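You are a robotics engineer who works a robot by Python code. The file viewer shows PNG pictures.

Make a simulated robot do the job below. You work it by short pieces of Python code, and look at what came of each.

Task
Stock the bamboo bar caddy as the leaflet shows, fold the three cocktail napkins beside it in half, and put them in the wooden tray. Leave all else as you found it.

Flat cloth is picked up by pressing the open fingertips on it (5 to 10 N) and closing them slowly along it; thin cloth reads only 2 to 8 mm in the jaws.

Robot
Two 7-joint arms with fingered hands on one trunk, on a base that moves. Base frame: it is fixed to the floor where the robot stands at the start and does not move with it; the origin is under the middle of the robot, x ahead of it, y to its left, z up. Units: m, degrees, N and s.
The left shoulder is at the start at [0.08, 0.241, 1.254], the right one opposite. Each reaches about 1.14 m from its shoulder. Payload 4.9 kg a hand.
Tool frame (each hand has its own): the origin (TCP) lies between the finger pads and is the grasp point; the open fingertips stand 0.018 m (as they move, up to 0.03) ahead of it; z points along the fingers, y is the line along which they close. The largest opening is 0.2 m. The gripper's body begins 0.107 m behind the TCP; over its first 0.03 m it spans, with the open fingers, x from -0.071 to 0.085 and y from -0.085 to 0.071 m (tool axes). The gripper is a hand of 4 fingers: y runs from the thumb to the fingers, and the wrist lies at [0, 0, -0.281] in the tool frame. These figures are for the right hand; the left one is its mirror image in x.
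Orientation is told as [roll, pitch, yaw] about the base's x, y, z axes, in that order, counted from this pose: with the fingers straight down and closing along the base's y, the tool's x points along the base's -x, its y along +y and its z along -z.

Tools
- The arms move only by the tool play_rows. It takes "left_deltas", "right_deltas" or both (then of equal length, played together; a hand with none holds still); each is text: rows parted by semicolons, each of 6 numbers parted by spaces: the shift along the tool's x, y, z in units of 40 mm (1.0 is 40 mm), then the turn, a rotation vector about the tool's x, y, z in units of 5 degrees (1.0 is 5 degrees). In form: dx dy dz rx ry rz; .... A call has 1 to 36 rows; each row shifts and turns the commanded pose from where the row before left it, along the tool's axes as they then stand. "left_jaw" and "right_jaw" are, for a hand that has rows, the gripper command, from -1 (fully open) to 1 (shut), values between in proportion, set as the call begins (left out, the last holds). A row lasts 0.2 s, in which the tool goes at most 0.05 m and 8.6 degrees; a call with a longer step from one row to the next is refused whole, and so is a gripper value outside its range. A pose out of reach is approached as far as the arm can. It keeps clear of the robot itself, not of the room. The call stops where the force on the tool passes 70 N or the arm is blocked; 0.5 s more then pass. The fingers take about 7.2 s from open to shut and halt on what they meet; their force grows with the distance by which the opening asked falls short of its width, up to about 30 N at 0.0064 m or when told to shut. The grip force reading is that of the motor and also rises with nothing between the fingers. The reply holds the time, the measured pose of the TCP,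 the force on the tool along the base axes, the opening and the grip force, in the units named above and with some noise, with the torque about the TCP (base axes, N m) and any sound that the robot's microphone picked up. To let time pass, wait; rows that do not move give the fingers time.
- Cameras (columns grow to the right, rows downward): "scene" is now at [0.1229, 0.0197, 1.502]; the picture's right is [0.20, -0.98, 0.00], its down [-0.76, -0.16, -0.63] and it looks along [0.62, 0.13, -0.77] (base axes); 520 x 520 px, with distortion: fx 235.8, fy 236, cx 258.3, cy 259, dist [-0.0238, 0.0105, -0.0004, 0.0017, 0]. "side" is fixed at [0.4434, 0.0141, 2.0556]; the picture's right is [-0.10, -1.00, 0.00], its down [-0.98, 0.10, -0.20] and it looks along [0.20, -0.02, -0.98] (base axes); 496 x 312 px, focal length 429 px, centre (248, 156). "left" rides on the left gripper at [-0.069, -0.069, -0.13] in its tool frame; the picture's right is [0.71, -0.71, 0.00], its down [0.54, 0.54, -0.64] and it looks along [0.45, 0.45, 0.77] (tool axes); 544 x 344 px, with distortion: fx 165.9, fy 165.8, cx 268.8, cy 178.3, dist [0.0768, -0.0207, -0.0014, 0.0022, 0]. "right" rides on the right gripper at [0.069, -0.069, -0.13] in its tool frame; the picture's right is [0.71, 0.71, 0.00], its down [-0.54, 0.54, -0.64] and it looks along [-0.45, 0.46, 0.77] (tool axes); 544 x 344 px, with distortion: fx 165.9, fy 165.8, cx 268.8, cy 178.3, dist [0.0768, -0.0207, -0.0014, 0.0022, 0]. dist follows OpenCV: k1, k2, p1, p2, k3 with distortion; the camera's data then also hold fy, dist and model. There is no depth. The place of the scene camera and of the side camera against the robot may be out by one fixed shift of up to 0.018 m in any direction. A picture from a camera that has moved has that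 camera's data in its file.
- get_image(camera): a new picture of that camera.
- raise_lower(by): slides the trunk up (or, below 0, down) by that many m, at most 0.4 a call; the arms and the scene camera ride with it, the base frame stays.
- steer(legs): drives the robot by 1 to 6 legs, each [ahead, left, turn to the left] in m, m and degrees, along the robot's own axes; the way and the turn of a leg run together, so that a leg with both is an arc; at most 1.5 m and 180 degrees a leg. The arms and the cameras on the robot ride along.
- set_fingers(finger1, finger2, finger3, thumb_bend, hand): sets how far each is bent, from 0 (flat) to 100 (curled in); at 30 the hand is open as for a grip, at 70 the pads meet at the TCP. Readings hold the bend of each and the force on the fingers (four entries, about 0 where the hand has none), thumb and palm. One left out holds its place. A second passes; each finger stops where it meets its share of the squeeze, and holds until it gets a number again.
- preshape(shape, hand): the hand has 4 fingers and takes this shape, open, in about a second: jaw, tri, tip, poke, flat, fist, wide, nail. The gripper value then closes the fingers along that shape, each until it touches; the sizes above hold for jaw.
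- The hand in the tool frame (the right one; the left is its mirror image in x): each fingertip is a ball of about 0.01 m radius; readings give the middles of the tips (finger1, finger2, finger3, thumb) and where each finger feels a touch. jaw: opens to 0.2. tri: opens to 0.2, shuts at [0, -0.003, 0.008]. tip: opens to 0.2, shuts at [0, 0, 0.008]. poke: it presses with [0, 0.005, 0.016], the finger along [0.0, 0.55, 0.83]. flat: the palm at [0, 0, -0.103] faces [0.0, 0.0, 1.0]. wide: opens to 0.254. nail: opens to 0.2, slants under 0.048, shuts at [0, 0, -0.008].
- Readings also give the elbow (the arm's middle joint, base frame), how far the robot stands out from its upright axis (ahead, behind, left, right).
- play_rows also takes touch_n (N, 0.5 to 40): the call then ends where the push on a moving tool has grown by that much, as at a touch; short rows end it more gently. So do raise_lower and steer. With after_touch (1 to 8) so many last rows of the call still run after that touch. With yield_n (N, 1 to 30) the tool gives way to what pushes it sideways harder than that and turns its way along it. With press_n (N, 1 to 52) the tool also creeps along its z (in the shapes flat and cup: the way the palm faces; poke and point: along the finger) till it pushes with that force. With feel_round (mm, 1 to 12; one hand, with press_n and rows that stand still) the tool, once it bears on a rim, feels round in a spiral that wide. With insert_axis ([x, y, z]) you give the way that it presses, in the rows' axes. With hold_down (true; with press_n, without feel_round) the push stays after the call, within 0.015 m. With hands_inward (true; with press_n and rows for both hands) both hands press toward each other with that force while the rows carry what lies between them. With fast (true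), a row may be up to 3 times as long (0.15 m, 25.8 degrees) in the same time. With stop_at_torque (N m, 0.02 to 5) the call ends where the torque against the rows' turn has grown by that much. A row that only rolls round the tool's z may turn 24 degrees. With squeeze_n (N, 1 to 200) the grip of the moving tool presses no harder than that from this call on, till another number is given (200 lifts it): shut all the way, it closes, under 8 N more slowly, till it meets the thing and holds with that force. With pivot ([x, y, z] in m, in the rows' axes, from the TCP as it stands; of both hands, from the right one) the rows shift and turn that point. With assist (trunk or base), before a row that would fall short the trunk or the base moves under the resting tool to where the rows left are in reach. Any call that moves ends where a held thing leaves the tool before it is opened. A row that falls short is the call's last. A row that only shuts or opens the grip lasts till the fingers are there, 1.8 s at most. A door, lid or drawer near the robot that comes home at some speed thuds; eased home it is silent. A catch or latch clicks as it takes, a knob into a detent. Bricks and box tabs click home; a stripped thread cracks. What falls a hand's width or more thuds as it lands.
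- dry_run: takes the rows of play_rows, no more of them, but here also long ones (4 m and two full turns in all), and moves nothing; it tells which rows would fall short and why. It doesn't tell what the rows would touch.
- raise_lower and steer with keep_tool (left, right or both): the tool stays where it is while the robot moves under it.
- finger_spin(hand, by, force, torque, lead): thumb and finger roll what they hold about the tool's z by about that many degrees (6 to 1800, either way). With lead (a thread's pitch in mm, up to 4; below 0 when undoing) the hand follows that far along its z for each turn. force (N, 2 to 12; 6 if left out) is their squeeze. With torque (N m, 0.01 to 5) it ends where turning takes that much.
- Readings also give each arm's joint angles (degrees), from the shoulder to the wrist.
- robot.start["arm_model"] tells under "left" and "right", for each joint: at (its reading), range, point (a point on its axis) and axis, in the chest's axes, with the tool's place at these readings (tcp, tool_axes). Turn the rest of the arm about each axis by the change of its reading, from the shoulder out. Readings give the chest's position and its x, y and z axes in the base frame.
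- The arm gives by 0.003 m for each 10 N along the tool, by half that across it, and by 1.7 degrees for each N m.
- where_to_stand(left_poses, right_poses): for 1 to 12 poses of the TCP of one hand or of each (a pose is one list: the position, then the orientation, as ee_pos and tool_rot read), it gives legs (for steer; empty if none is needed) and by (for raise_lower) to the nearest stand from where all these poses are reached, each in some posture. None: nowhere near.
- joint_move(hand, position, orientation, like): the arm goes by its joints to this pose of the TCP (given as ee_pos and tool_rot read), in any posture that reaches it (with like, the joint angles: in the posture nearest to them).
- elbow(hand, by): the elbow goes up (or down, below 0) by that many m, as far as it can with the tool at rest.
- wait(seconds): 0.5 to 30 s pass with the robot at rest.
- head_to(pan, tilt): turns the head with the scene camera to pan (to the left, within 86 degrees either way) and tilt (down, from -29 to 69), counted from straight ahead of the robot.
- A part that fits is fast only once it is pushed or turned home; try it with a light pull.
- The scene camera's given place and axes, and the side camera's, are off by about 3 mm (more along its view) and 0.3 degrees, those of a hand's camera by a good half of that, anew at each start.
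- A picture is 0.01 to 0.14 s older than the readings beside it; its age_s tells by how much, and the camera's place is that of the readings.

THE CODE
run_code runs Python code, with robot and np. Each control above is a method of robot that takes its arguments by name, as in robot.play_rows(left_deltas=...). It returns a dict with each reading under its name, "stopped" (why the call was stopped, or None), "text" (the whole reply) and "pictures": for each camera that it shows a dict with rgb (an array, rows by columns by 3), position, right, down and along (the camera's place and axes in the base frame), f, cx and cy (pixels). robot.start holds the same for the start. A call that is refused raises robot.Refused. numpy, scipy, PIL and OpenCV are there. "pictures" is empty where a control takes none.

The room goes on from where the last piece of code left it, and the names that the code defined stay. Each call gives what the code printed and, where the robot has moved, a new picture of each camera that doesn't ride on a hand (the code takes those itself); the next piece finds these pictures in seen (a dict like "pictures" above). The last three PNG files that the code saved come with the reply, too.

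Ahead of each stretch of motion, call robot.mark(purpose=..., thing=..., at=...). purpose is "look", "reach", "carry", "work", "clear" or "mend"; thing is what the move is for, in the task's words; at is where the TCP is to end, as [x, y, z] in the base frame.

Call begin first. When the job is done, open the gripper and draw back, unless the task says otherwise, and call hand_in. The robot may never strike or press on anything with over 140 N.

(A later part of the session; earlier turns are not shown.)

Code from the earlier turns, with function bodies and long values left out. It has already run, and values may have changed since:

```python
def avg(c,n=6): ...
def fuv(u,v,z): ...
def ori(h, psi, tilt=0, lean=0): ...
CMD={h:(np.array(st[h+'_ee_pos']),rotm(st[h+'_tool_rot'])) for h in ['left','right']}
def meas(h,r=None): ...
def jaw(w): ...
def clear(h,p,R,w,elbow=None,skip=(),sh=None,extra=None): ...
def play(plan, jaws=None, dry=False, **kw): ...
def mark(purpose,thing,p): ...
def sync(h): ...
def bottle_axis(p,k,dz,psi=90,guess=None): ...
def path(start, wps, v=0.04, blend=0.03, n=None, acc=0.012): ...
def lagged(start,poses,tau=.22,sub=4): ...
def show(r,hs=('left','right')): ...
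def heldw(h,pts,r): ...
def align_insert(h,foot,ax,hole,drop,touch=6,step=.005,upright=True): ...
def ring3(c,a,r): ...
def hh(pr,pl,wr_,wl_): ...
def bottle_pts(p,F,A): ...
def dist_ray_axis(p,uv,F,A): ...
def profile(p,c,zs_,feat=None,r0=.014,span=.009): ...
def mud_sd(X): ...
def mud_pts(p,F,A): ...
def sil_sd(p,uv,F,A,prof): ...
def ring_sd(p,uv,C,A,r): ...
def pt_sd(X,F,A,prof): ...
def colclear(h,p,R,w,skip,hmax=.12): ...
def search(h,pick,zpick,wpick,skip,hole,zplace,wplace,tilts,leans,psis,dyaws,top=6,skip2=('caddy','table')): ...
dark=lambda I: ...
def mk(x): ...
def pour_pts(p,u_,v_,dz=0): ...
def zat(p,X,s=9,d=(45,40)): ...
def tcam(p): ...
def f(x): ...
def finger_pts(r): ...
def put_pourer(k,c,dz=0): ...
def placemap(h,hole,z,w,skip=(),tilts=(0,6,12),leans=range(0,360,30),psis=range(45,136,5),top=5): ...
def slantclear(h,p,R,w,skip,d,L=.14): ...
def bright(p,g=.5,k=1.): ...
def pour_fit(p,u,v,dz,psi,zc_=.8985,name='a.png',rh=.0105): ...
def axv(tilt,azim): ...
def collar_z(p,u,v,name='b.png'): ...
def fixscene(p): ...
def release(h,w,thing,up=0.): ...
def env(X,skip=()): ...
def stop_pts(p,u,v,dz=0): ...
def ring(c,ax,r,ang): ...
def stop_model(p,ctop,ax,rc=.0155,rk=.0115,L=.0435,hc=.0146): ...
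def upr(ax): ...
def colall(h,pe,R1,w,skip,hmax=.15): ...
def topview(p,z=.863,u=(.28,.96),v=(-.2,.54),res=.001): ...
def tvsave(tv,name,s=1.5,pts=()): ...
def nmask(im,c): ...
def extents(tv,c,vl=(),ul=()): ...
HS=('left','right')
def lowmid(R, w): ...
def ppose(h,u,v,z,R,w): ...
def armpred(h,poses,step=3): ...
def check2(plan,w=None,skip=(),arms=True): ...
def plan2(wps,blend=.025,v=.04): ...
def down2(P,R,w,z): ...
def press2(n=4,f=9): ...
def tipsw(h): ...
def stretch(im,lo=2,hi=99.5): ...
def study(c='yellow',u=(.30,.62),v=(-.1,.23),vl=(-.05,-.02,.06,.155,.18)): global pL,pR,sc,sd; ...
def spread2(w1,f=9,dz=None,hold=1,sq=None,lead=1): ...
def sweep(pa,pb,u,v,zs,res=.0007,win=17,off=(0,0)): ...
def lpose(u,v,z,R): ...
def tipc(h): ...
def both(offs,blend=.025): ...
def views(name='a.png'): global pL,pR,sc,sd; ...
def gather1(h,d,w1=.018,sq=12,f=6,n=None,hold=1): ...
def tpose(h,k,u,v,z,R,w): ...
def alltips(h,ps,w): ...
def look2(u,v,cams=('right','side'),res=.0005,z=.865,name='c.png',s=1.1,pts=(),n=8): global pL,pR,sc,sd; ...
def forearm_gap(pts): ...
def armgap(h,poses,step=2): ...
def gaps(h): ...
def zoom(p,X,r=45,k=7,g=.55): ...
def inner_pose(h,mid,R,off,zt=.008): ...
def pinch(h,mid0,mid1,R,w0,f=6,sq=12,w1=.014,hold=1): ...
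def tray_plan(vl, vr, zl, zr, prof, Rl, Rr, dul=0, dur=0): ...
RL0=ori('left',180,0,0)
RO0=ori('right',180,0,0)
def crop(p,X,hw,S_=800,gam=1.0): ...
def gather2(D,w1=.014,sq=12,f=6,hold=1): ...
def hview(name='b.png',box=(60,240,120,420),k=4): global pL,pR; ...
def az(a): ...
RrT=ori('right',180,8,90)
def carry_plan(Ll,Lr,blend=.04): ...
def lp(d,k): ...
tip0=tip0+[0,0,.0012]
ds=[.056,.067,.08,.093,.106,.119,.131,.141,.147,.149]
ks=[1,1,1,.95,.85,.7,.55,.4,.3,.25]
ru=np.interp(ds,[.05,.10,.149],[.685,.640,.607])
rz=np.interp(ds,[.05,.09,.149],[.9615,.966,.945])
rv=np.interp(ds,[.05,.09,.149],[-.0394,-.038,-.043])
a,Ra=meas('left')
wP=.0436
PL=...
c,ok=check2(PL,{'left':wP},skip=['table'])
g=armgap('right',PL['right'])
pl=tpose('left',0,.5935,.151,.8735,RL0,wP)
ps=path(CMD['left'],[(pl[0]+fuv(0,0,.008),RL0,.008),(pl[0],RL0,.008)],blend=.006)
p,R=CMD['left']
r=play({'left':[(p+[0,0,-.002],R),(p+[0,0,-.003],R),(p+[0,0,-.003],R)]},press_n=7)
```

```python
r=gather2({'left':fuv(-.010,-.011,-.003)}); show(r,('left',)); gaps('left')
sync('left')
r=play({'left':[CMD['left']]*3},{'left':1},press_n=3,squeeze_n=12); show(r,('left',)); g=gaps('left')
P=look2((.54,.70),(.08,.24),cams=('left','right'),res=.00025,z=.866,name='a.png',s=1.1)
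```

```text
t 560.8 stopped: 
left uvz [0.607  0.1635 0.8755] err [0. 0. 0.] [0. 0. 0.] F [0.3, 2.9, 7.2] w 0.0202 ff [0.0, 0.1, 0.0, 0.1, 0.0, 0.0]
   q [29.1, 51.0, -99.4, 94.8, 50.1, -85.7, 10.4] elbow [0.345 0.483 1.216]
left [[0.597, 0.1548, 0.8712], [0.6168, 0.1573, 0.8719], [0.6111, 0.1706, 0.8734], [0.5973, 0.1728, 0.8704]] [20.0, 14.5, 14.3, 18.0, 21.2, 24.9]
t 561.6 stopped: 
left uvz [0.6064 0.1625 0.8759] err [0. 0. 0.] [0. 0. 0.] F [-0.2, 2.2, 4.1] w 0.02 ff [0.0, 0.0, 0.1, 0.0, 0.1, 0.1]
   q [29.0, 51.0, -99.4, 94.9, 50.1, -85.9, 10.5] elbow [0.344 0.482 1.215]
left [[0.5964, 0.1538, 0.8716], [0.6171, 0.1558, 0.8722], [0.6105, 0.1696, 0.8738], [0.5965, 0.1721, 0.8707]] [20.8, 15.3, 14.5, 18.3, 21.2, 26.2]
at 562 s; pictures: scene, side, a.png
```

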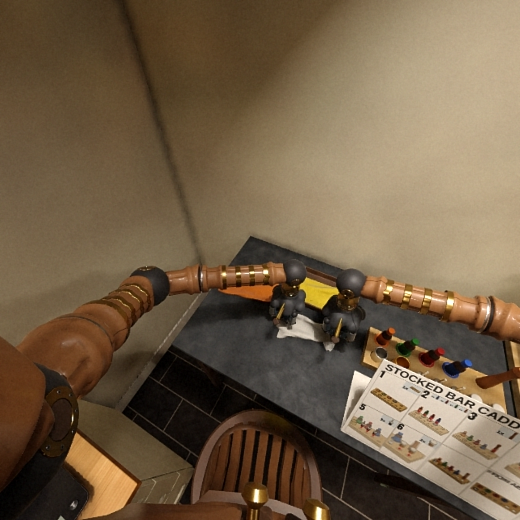

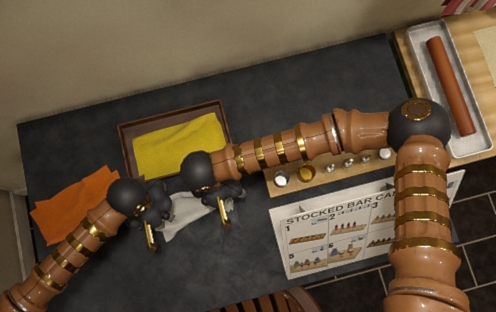

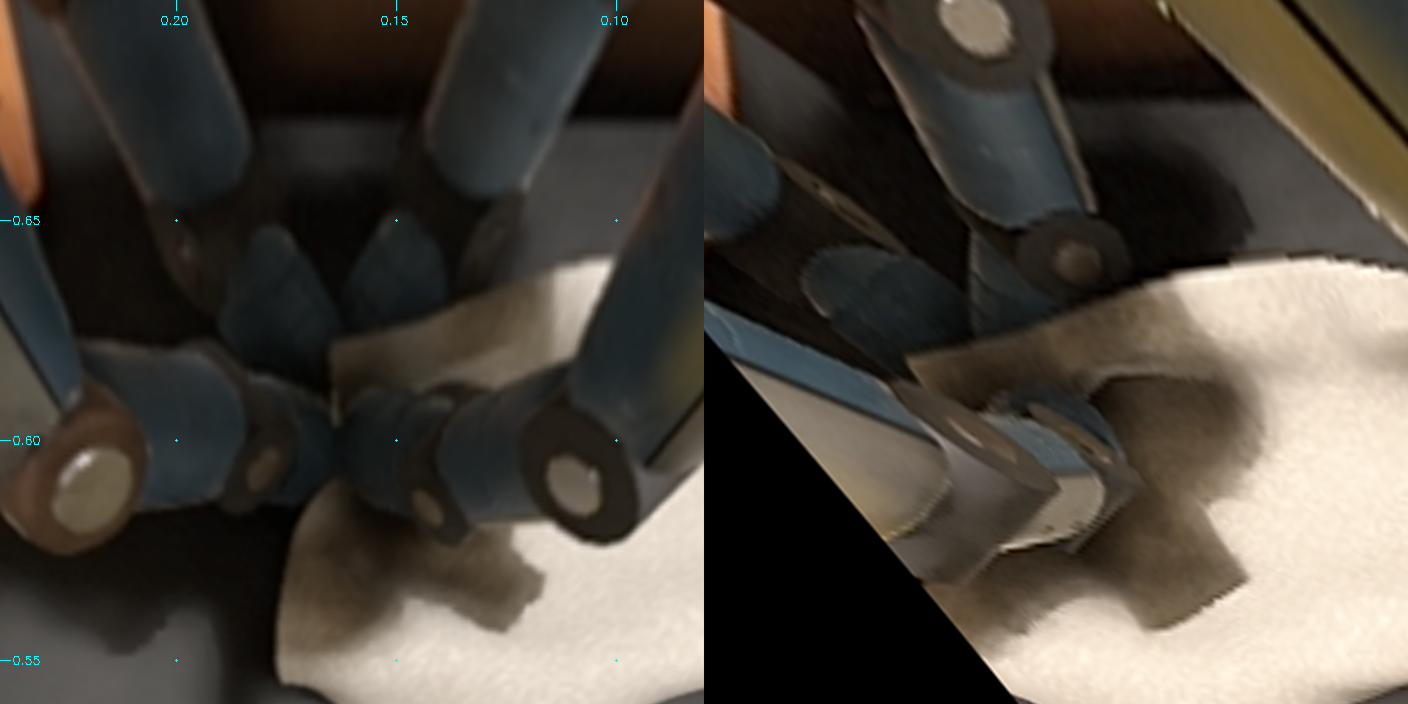

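```python
for h in HS: sync(h)
PL={'left':path(CMD['left'],[(fuv(.598,.163,.935),RL0,.014),(fuv(.595,.165,.995),RL0,.016),(fuv(.61,.166,1.018),RL0,.012)],blend=.02,n=13),
    'right':path(CMD['right'],[(fuv(.603,-.040,.945),RrT,.005),(fuv(.596,-.041,.996),RrT,.016),(fuv(.61,-.041,1.019),RrT,.012)],blend=.02,n=13)}
print(np.round([np.linalg.norm(a[0]-b[0]) for a,b in zip(PL['left'],PL['right'])],3))
c,ok=check2(PL,skip=['table']); g=armgap('right',PL['right'])
if ok and g>.02 and c>.004:
    mark('carry','white napkin',fuv(.814,.166,.919))
    r=play(PL); show(r); gaps('left'); gaps('right')
    hview(box=(20,280,20,520),k=2.6)
    sc=avg('scene',8); A,_=crop(sc,fuv(.62,.065,.95),55,1000); A.save('a.png')
```

```text
[0.208 0.206 0.205 0.204 0.204 0.204 0.204 0.205 0.205 0.206 0.206 0.207 0.207]
left 13 rows [('tray', 23), ('card', 250), ('easel', 250), ('caddy', 253)] (array([ 29.,  58., -91., 106.,  59., -97.,  15.]), array([0.373, 0.505, 1.267]), [('tray', 23), ('easel', 246), ('caddy', 248)])
right 13 rows [('tray', 41), ('caddy', 80), ('steel', 83), ('card', 88)] (array([  50.,   75., -109.,  120.,   67.,  -90.,   45.]), array([ 0.57 , -0.408,  1.373]), [('tray', 38), ('caddy', 76), ('steel', 79)])
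hand-hand 45
every row is in reach
forearm-card gap [121.0, 124.0, 127.0, 135.0, 151.0, 167.0, 182.0, 182.0] elbow [ 0.57  -0.408  1.373] q [  50.   75. -109.  120.   67.  -90.   45.]
t 564.6 stopped: 
left uvz [0.6095 0.1664 1.0166] err [-0.5  0.4 -1.4] [-0.  -0.2 -0.4] F [0.3, 0.9, -2.6] w 0.0196 ff [0.0, 0.0, 0.0, 0.1, 0.0, 0.0]
   q [29.2, 57.6, -90.7, 106.5, 58.5, -98.0, 15.5] elbow [0.369 0.506 1.263]
right uvz [ 0.6103 -0.0416  1.0191] err [ 0.4 -0.6  0.1] [ 0.  -0.2  0. ] F [1.8, -0.1, 0.1] w 0.0172 ff [0.0, 0.0, 0.0, 0.0, 0.0, 0.0]
   q [50.4, 75.2, -109.6, 121.3, 66.7, -89.8, 45.3] elbow [ 0.567 -0.409  1.375]
left [[0.5996, 0.1577, 1.0123], [0.6192, 0.1591, 1.0124], [0.6136, 0.1735, 1.0145], [0.5996, 0.1759, 1.0114]] [19.6, 15.6, 14.5, 18.3, 21.2, 25.8]
right [[0.6002, -0.0343, 1.0129], [0.6206, -0.034, 1.0127], [0.6175, -0.0523, 1.0143], [0.5996, -0.0532, 1.0147]] [20.4, 18.6, 17.9, 19.0, 25.0, 28.4]
at 565 s; pictures: scene, side, b.png, a.png
```

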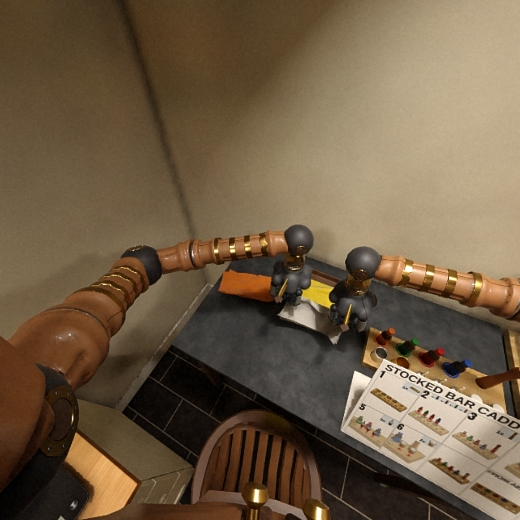

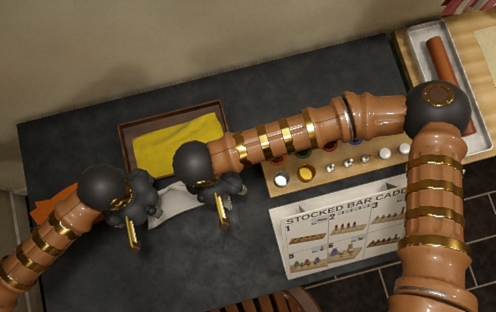

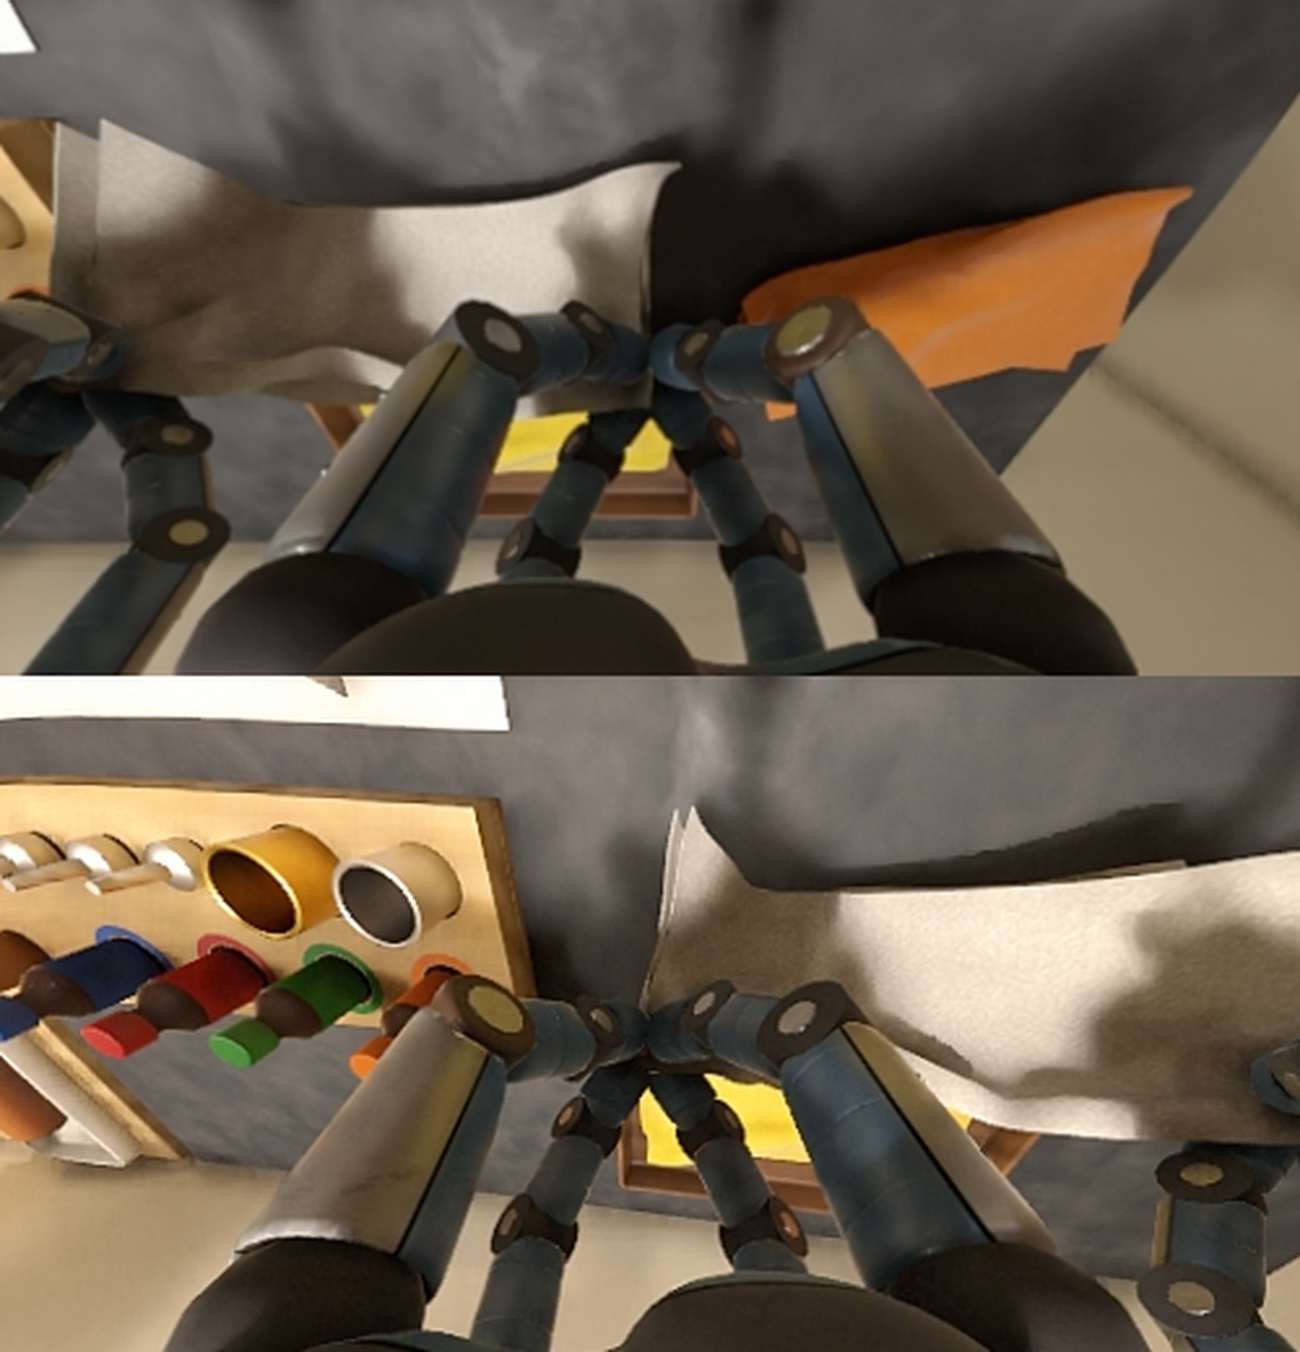

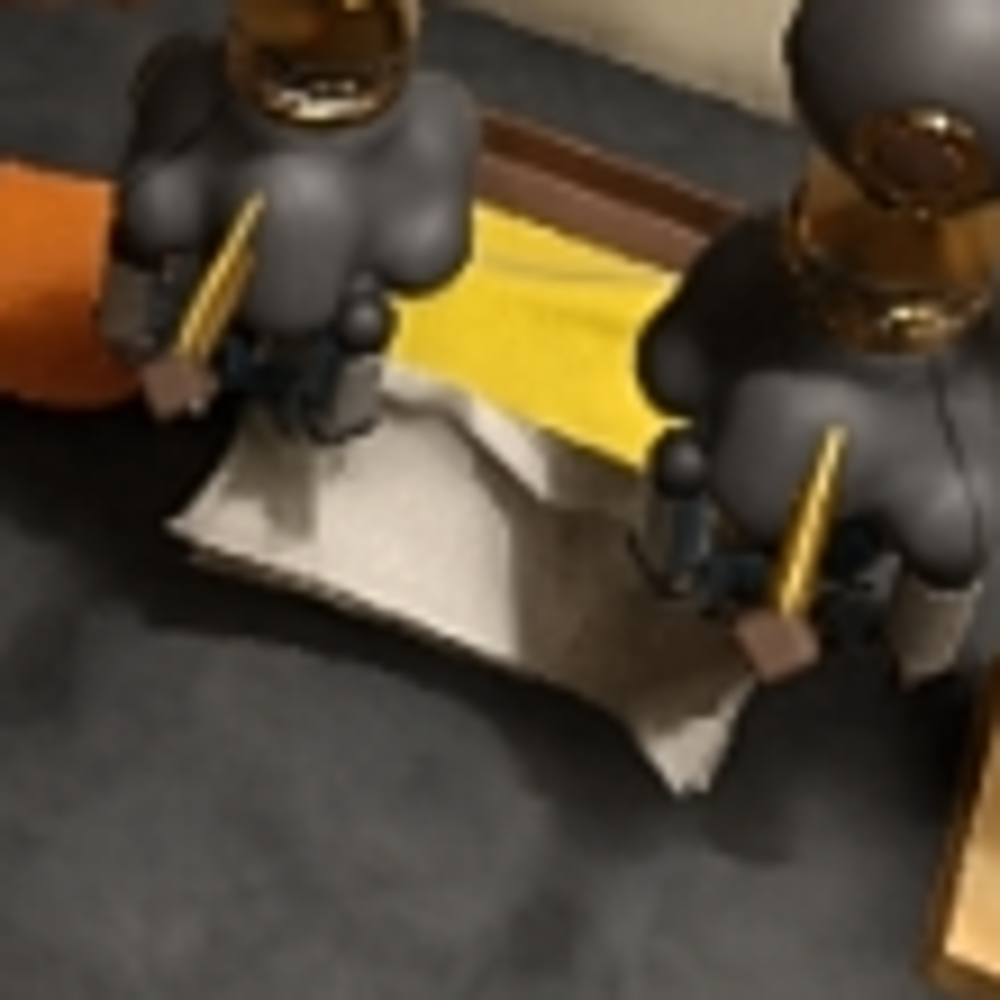

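```python
prof=[(.66,.985,.018),(.70,.951,.016),(.75,.930,.015),(.795,.920,.014),(.815,.914,.01)]
PL=tray_plan(.170,-.042,.0045,.006,prof,RL0,RrT)
c,ok=check2(PL,skip=['table']); g=armgap('right',PL['right'])
if ok and g>.02 and c>.002:
    r=play(PL); show(r); gaps('right'); gaps('left')
    P=look2((.62,.92),(-.13,.27),cams=('left','right','scene','side'),res=.0008,z=.876,name='a.png',s=1.5)
    hview(box=(20,240,20,520),k=2.6)
```

```text
left 16 rows [('tray', 11), ('wall', 71), ('card', 256), ('caddy', 273)] (array([  4.,  62., -82.,  52.,  63., -79., -11.]), array([0.461, 0.362, 1.298]), [('tray', 6), ('wall', 71), ('card', 261)])
right 16 rows [('tray', 11), ('wall', 71), ('caddy', 90), ('orange_c', 93)] (array([  38.,   71., -107.,   79.,   69.,  -78.,   18.]), array([ 0.597, -0.324,  1.344]), [('tray', 5), ('wall', 71), ('caddy', 83)])
hand-hand 50
every row is in reach
forearm-card gap [183.0, 187.0, 189.0, 190.0, 189.0, 190.0, 191.0, 191.0, 191.0] elbow [ 0.597 -0.324  1.344] q [  38.   71. -107.   79.   69.  -78.   18.]
t 569.0 stopped: 
left uvz [0.8157 0.1683 0.9194] err [ 1.  -1.5  0.9] [-0.   0.2  0.1] F [-1.8, -1.0, 0.9] w 0.0196 ff [0.0, 0.0, 0.0, 0.0, 0.0, 0.0]
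   q [4.8, 61.9, -82.4, 54.4, 62.4, -79.3, -10.0] elbow [0.457 0.369 1.298]
right uvz [ 0.815  -0.0411  0.9191] err [-0.2  0.9 -0.9] [ 0.  0. -0.] F [-0.9, -0.5, 2.0] w 0.0172 ff [0.0, 0.0, 0.0, 0.0, 0.1, 0.0]
   q [39.2, 70.8, -106.5, 80.8, 68.6, -78.4, 18.4] elbow [ 0.593 -0.327  1.345]
right [[0.8049, -0.0338, 0.9129], [0.8252, -0.0335, 0.9127], [0.8222, -0.0518, 0.9142], [0.8043, -0.0527, 0.9147]] [20.4, 18.6, 17.9, 19.0, 25.0, 28.4]
left [[0.8058, 0.1596, 0.9151], [0.8254, 0.161, 0.9152], [0.8199, 0.1754, 0.9173], [0.806, 0.1779, 0.9142]] [19.6, 15.6, 14.5, 18.3, 21.2, 25.8]
at 569 s; pictures: scene, side, a.png, b.png
```

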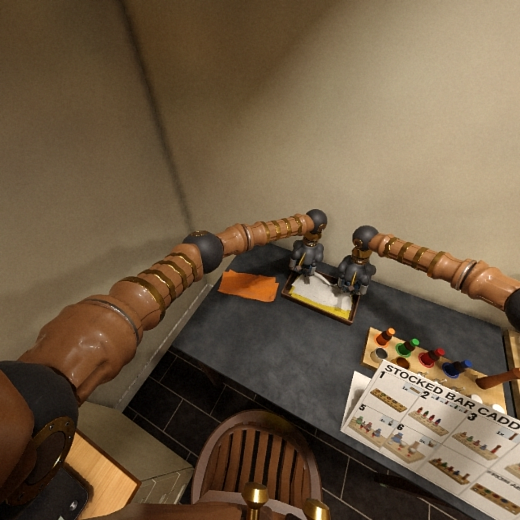

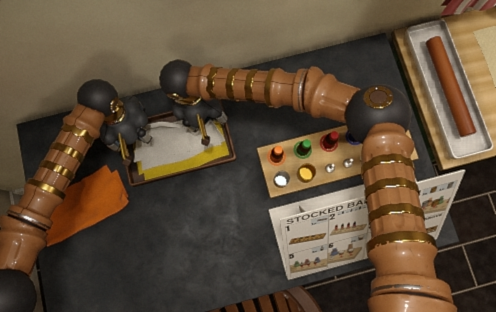

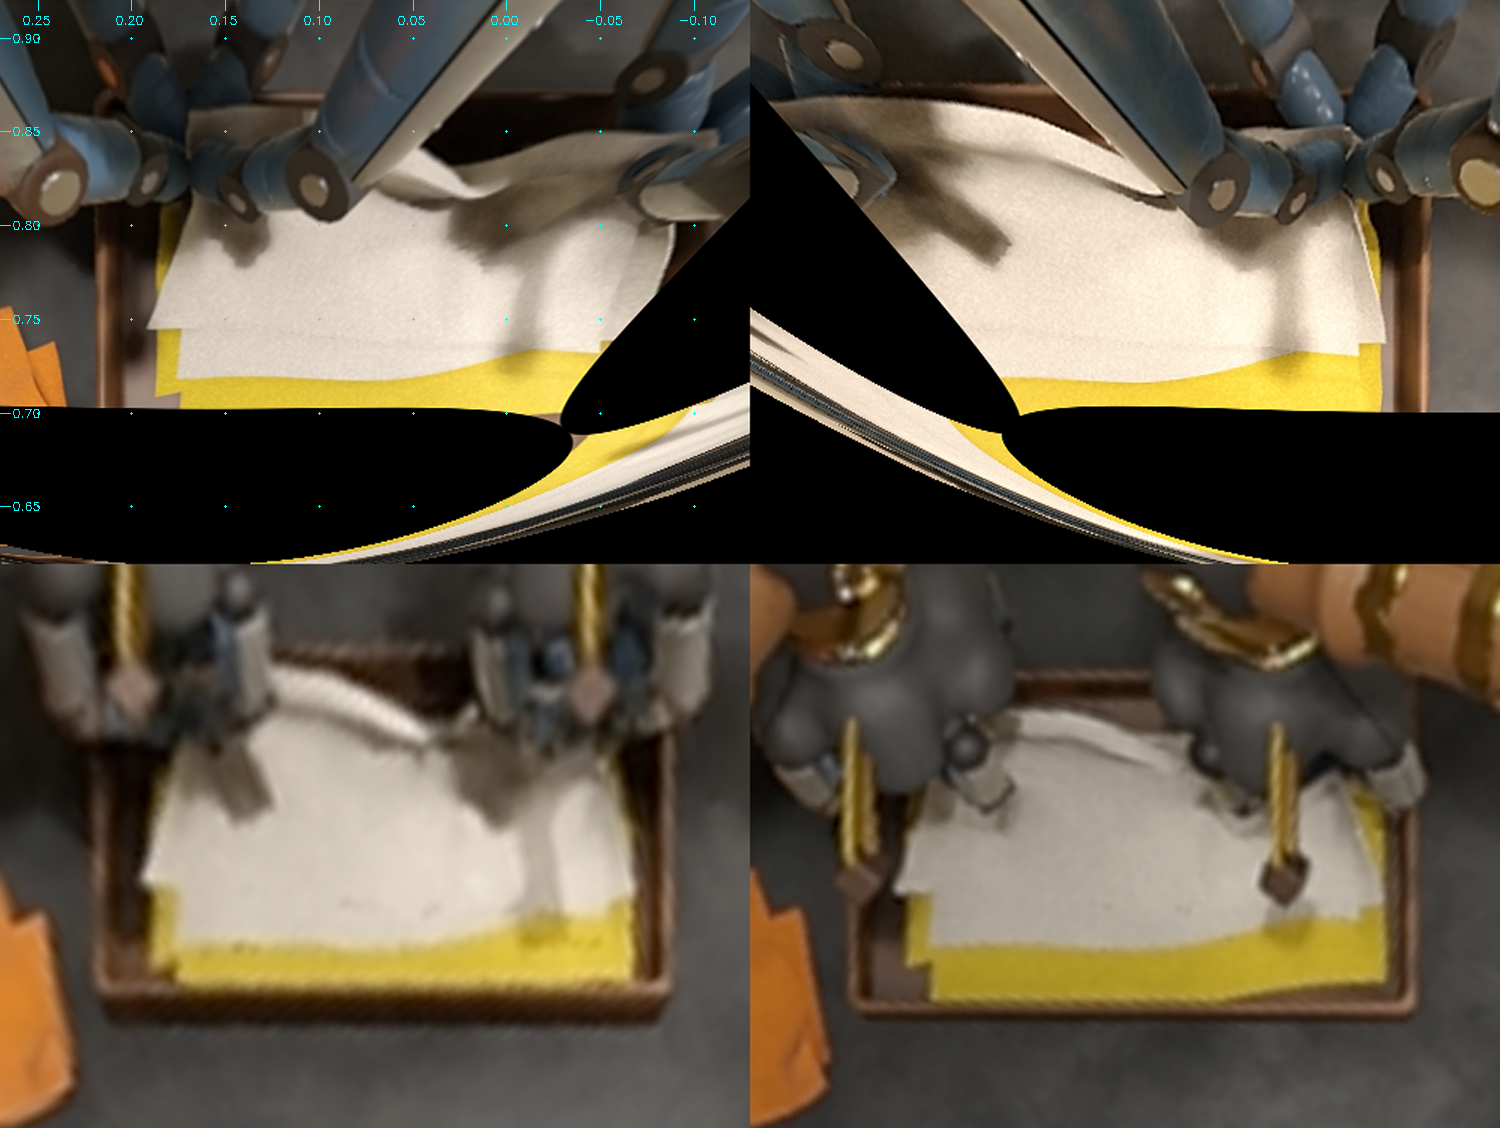

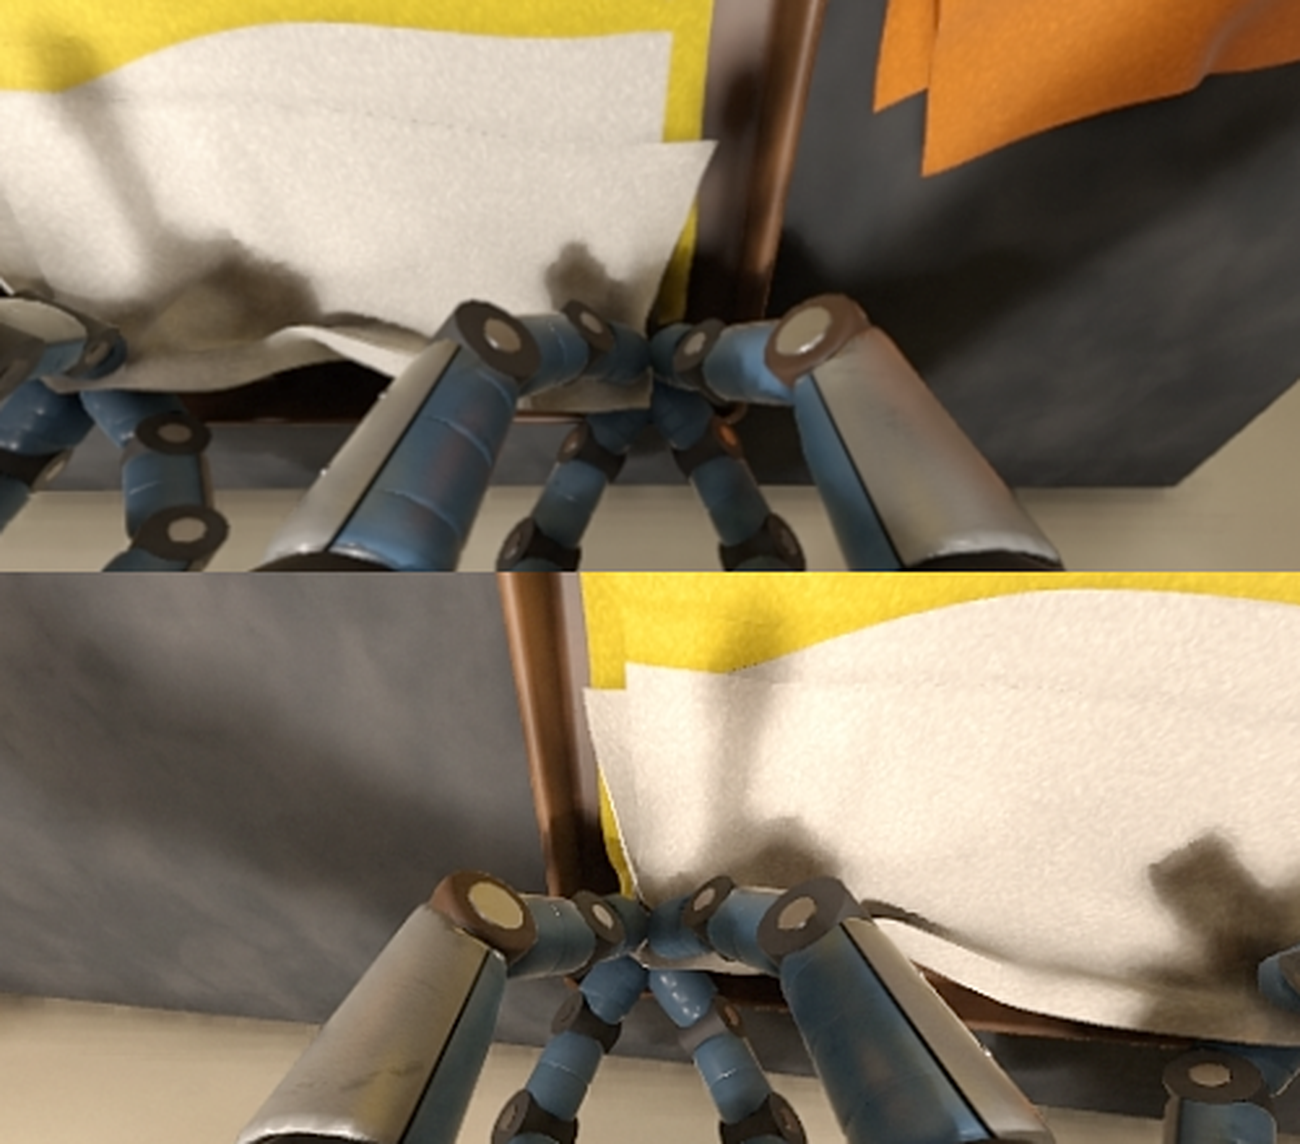

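```python
for h in HS: sync(h)
mark('clear','white napkin',CMD['left'][0]+fuv(-.012,0,.046))
r=play({h:[(CMD[h][0]+fuv(0,0,.006)*(i+1)/6,CMD[h][1]) for i in range(6)] for h in HS},{h:jaw(.044) for h in HS}); show(r)
P=look2((.62,.92),(-.13,.27),cams=('left','right','scene','side'),res=.0008,z=.876,name='a.png',s=1.5)
hview(box=(20,240,20,520),k=2.6)
```

```text
t 570.7 stopped: 
left uvz [0.8154 0.1679 0.9249] err [-0.3 -0.5 -0.5] [-0.1  0.1  0. ] F [-2.3, -2.1, -1.6] w 0.0442 ff [0.0, 0.0, 0.0, 0.0, 0.1, 0.1]
   q [5.2, 62.1, -82.3, 55.3, 62.3, -79.8, -9.5] elbow [0.457 0.372 1.299]
right uvz [ 0.8147 -0.0413  0.9257] err [-0.2 -0.2  0.6] [-0.3  0.  -0. ] F [-0.3, -0.2, 1.0] w 0.0448 ff [0.1, 0.0, 0.0, 0.0, 0.0, 0.0]
   q [39.5, 71.7, -106.9, 81.8, 69.3, -78.1, 19.0] elbow [ 0.594 -0.33   1.351]
at 571 s; pictures: scene, side, a.png, b.png
```

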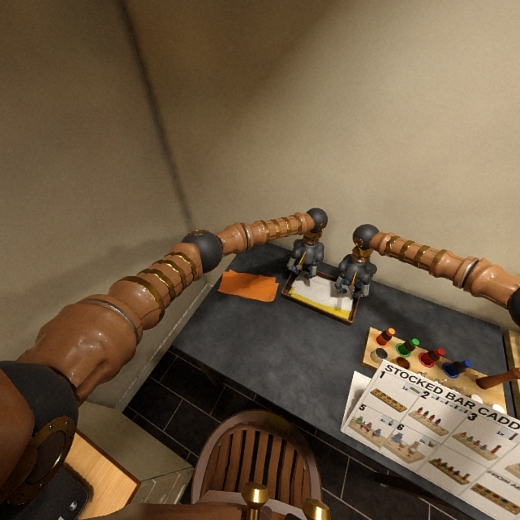

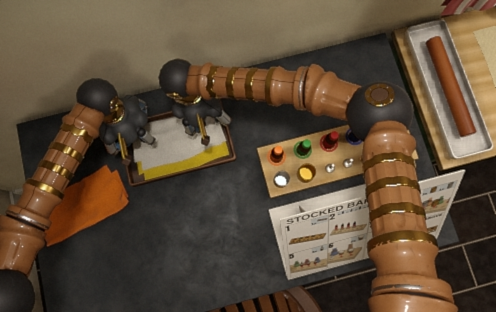

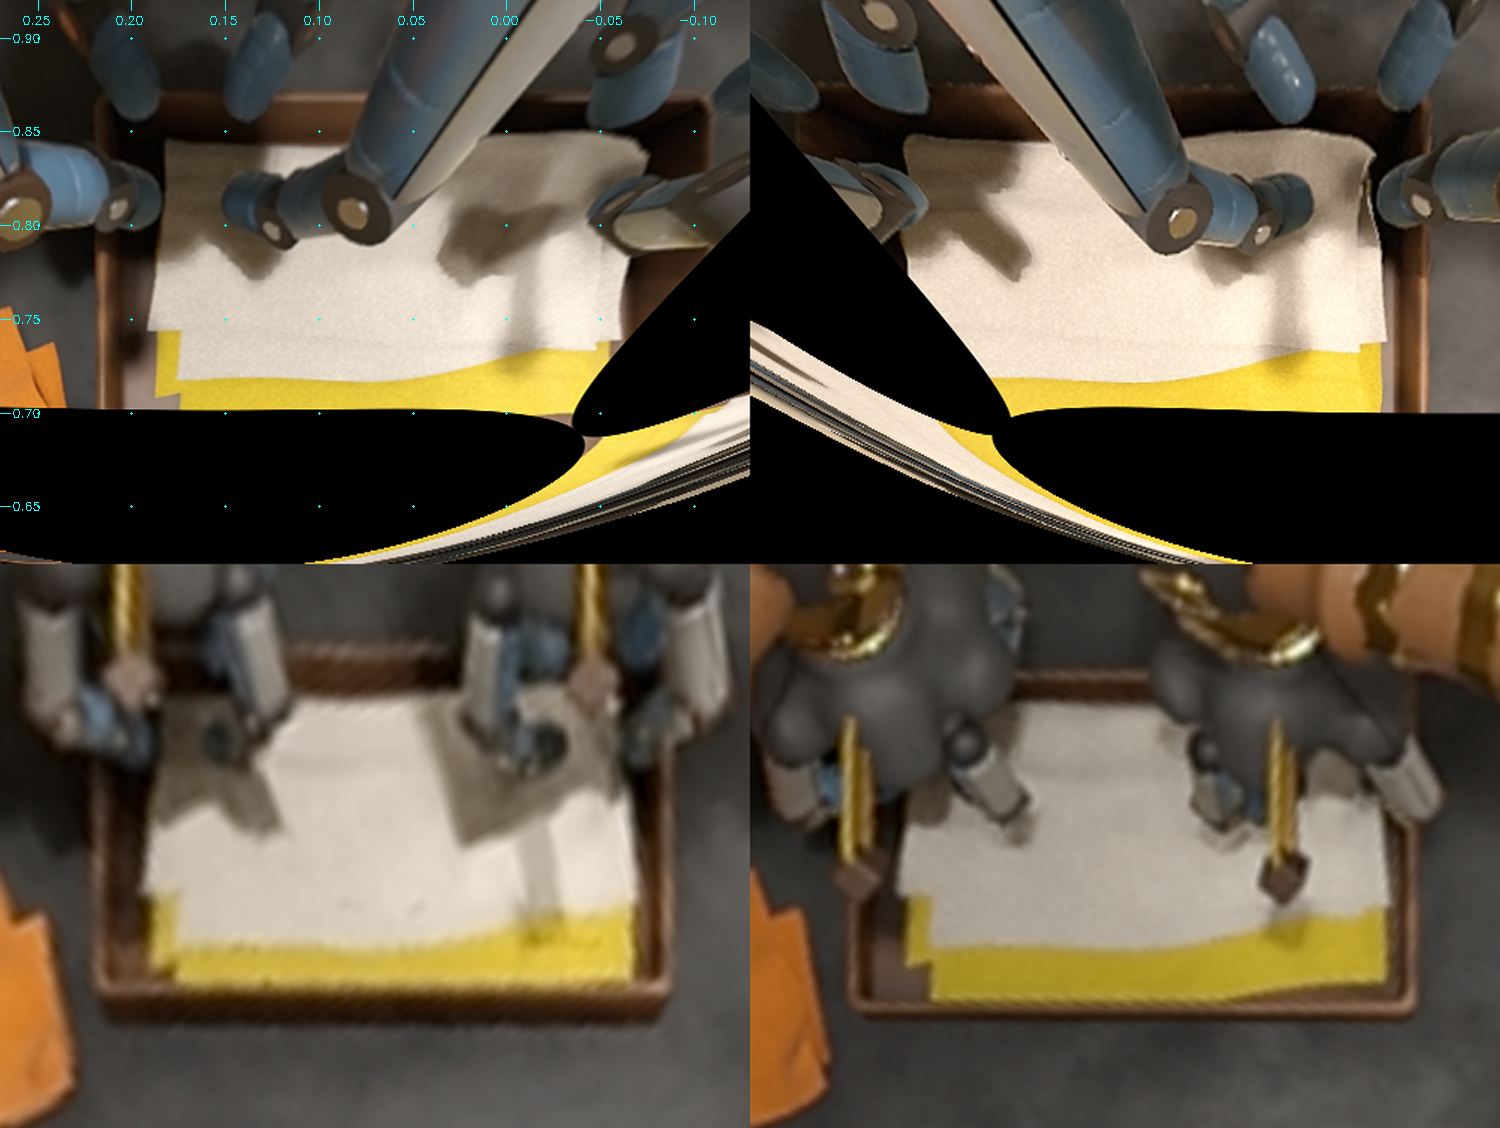

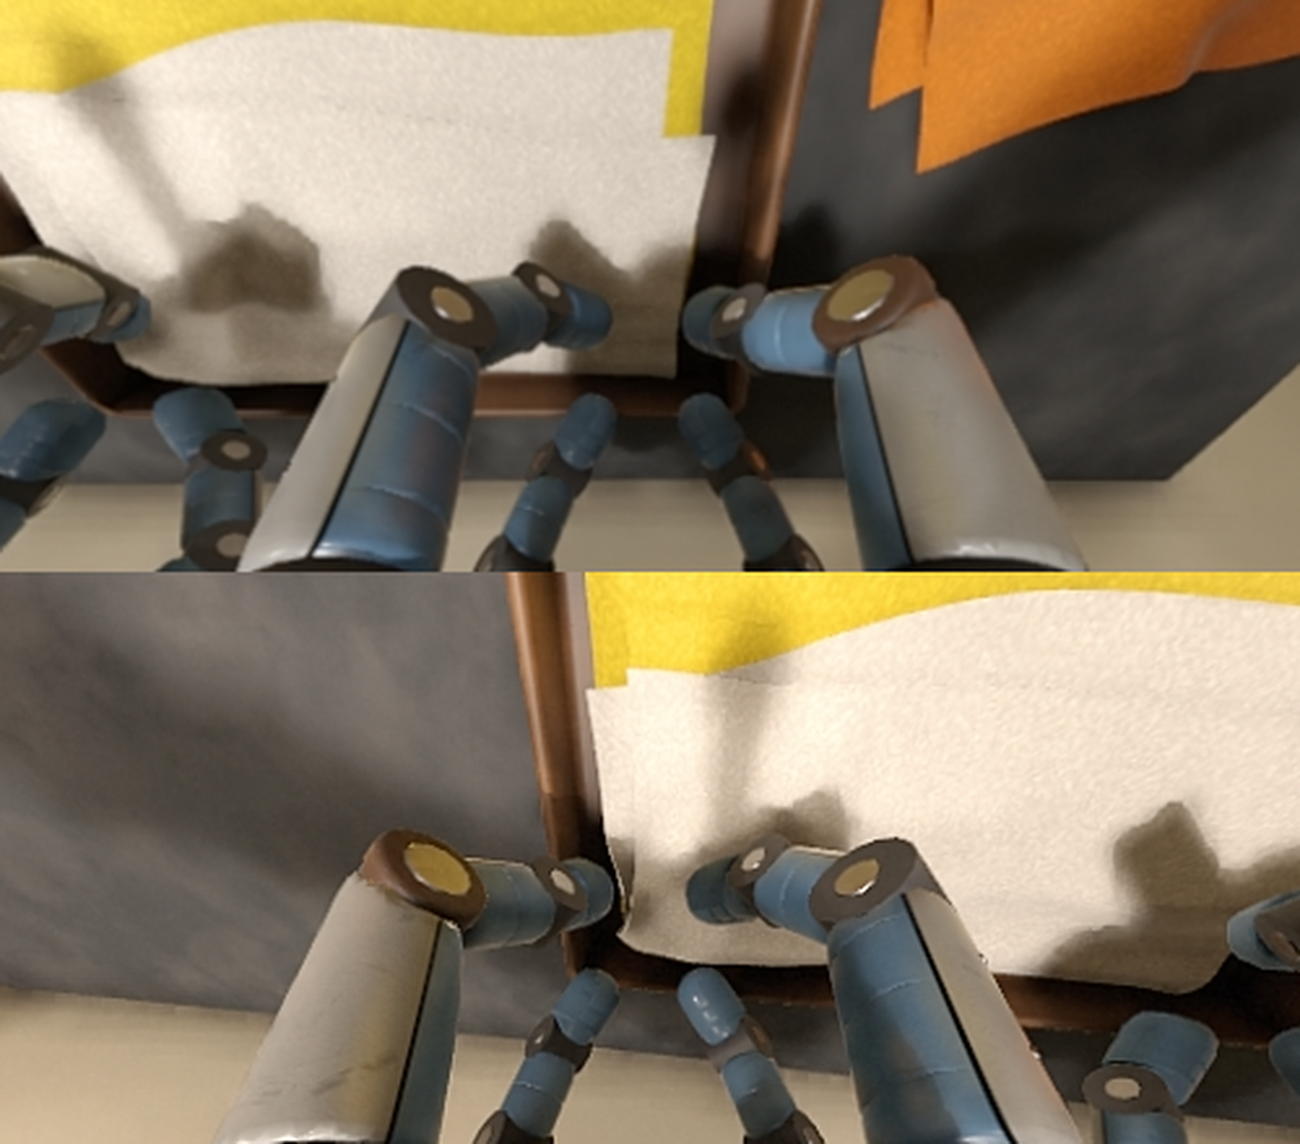

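```python
for h in HS: sync(h)
wP=.044; Rl8=ori('left',185,9,190)
pl=tpose('left',0,.672,.488,.905,Rl8,wP)
a=meas('left')[0]; b=meas('right')[0]
PL=plan2({'left':[(a+fuv(-.008,.003,.035),RL0,.02),(fuv(.73,.40,.965),RL0,.042),(pl[0]+fuv(0,-.01,.025),Rl8,.035),(pl[0],Rl8,.015)],
          'right':[(b+fuv(-.008,.003,.035),RrT,.02),(fuv(.72,.12,.975),RO0,.04),(fuv(.645,.255,.96),ori('right',188,0,0),.035)]},blend=.03)
c,ok=check2(PL,skip=['table']); g=armgap('right',PL['right'])
if ok and g>.02 and c>.004:
    mark('reach','orange napkin',pl[0])
    r=play(PL); show(r); gaps('left')
    P=look2((.55,.79),(.20,.53),cams=('left','right'),res=.0004,z=.863,name='a.png',s=1.05)
    hview(box=(20,260,20,520),k=2.6)
    P3=look2((.66,.88),(-.1,.24),cams=('side','scene'),res=.0005,z=.872,name='c.png',s=1.0)
```

```text
left 15 rows [('tray', 12), ('wall', 71), ('caddy', 270), ('orange', 298)] (array([ 53.,  58., -94.,  84.,  53., -76., -20.]), array([0.251, 0.604, 1.261]), [('tray', 24), ('wall', 74), ('lwall', 239)])
right 15 rows [('tray', 10), ('wall', 72), ('caddy', 109), ('orange', 126)] (array([  14.,   68., -100.,   86.,   69.,  -80.,   38.]), array([ 0.611, -0.149,  1.331]), [('tray', 21), ('wall', 74), ('caddy', 114)])
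hand-hand 51
every row is in reach
forearm-card gap [200.0, 210.0, 207.0, 202.0, 197.0, 193.0, 189.0, 186.0, 186.0] elbow [ 0.611 -0.149  1.331] q [  14.   68. -100.   86.   69.  -80.   38.]
t 574.8 stopped: 
left uvz [0.6914 0.5127 0.9163] err [ 0.3  0.5 -0.4] [-0.4 -0.3  0.2] F [-0.1, 0.0, -1.3] w 0.0442 ff [0.1, 0.1, 0.0, 0.1, 0.0, 0.1]
   q [53.6, 57.2, -93.3, 85.4, 53.1, -76.4, -20.2] elbow [0.244 0.606 1.258]
right uvz [0.6452 0.2554 0.9605] err [0.1 0.5 0.5] [0.1 0.2 0.3] F [-0.8, -1.8, 1.2] w 0.0448 ff [0.0, 0.0, 0.0, 0.0, 0.0, 0.0]
   q [15.2, 68.5, -99.7, 87.3, 68.5, -79.8, 38.3] elbow [ 0.608 -0.152  1.331]
left [[0.6727, 0.4887, 0.903], [0.7166, 0.4917, 0.9117], [0.7136, 0.5376, 0.9116], [0.669, 0.5327, 0.905]] [44.9, 46.0, 45.3, 44.2, 64.3, 63.2]
at 575 s; pictures: scene, side, a.png, b.png, c.png
```

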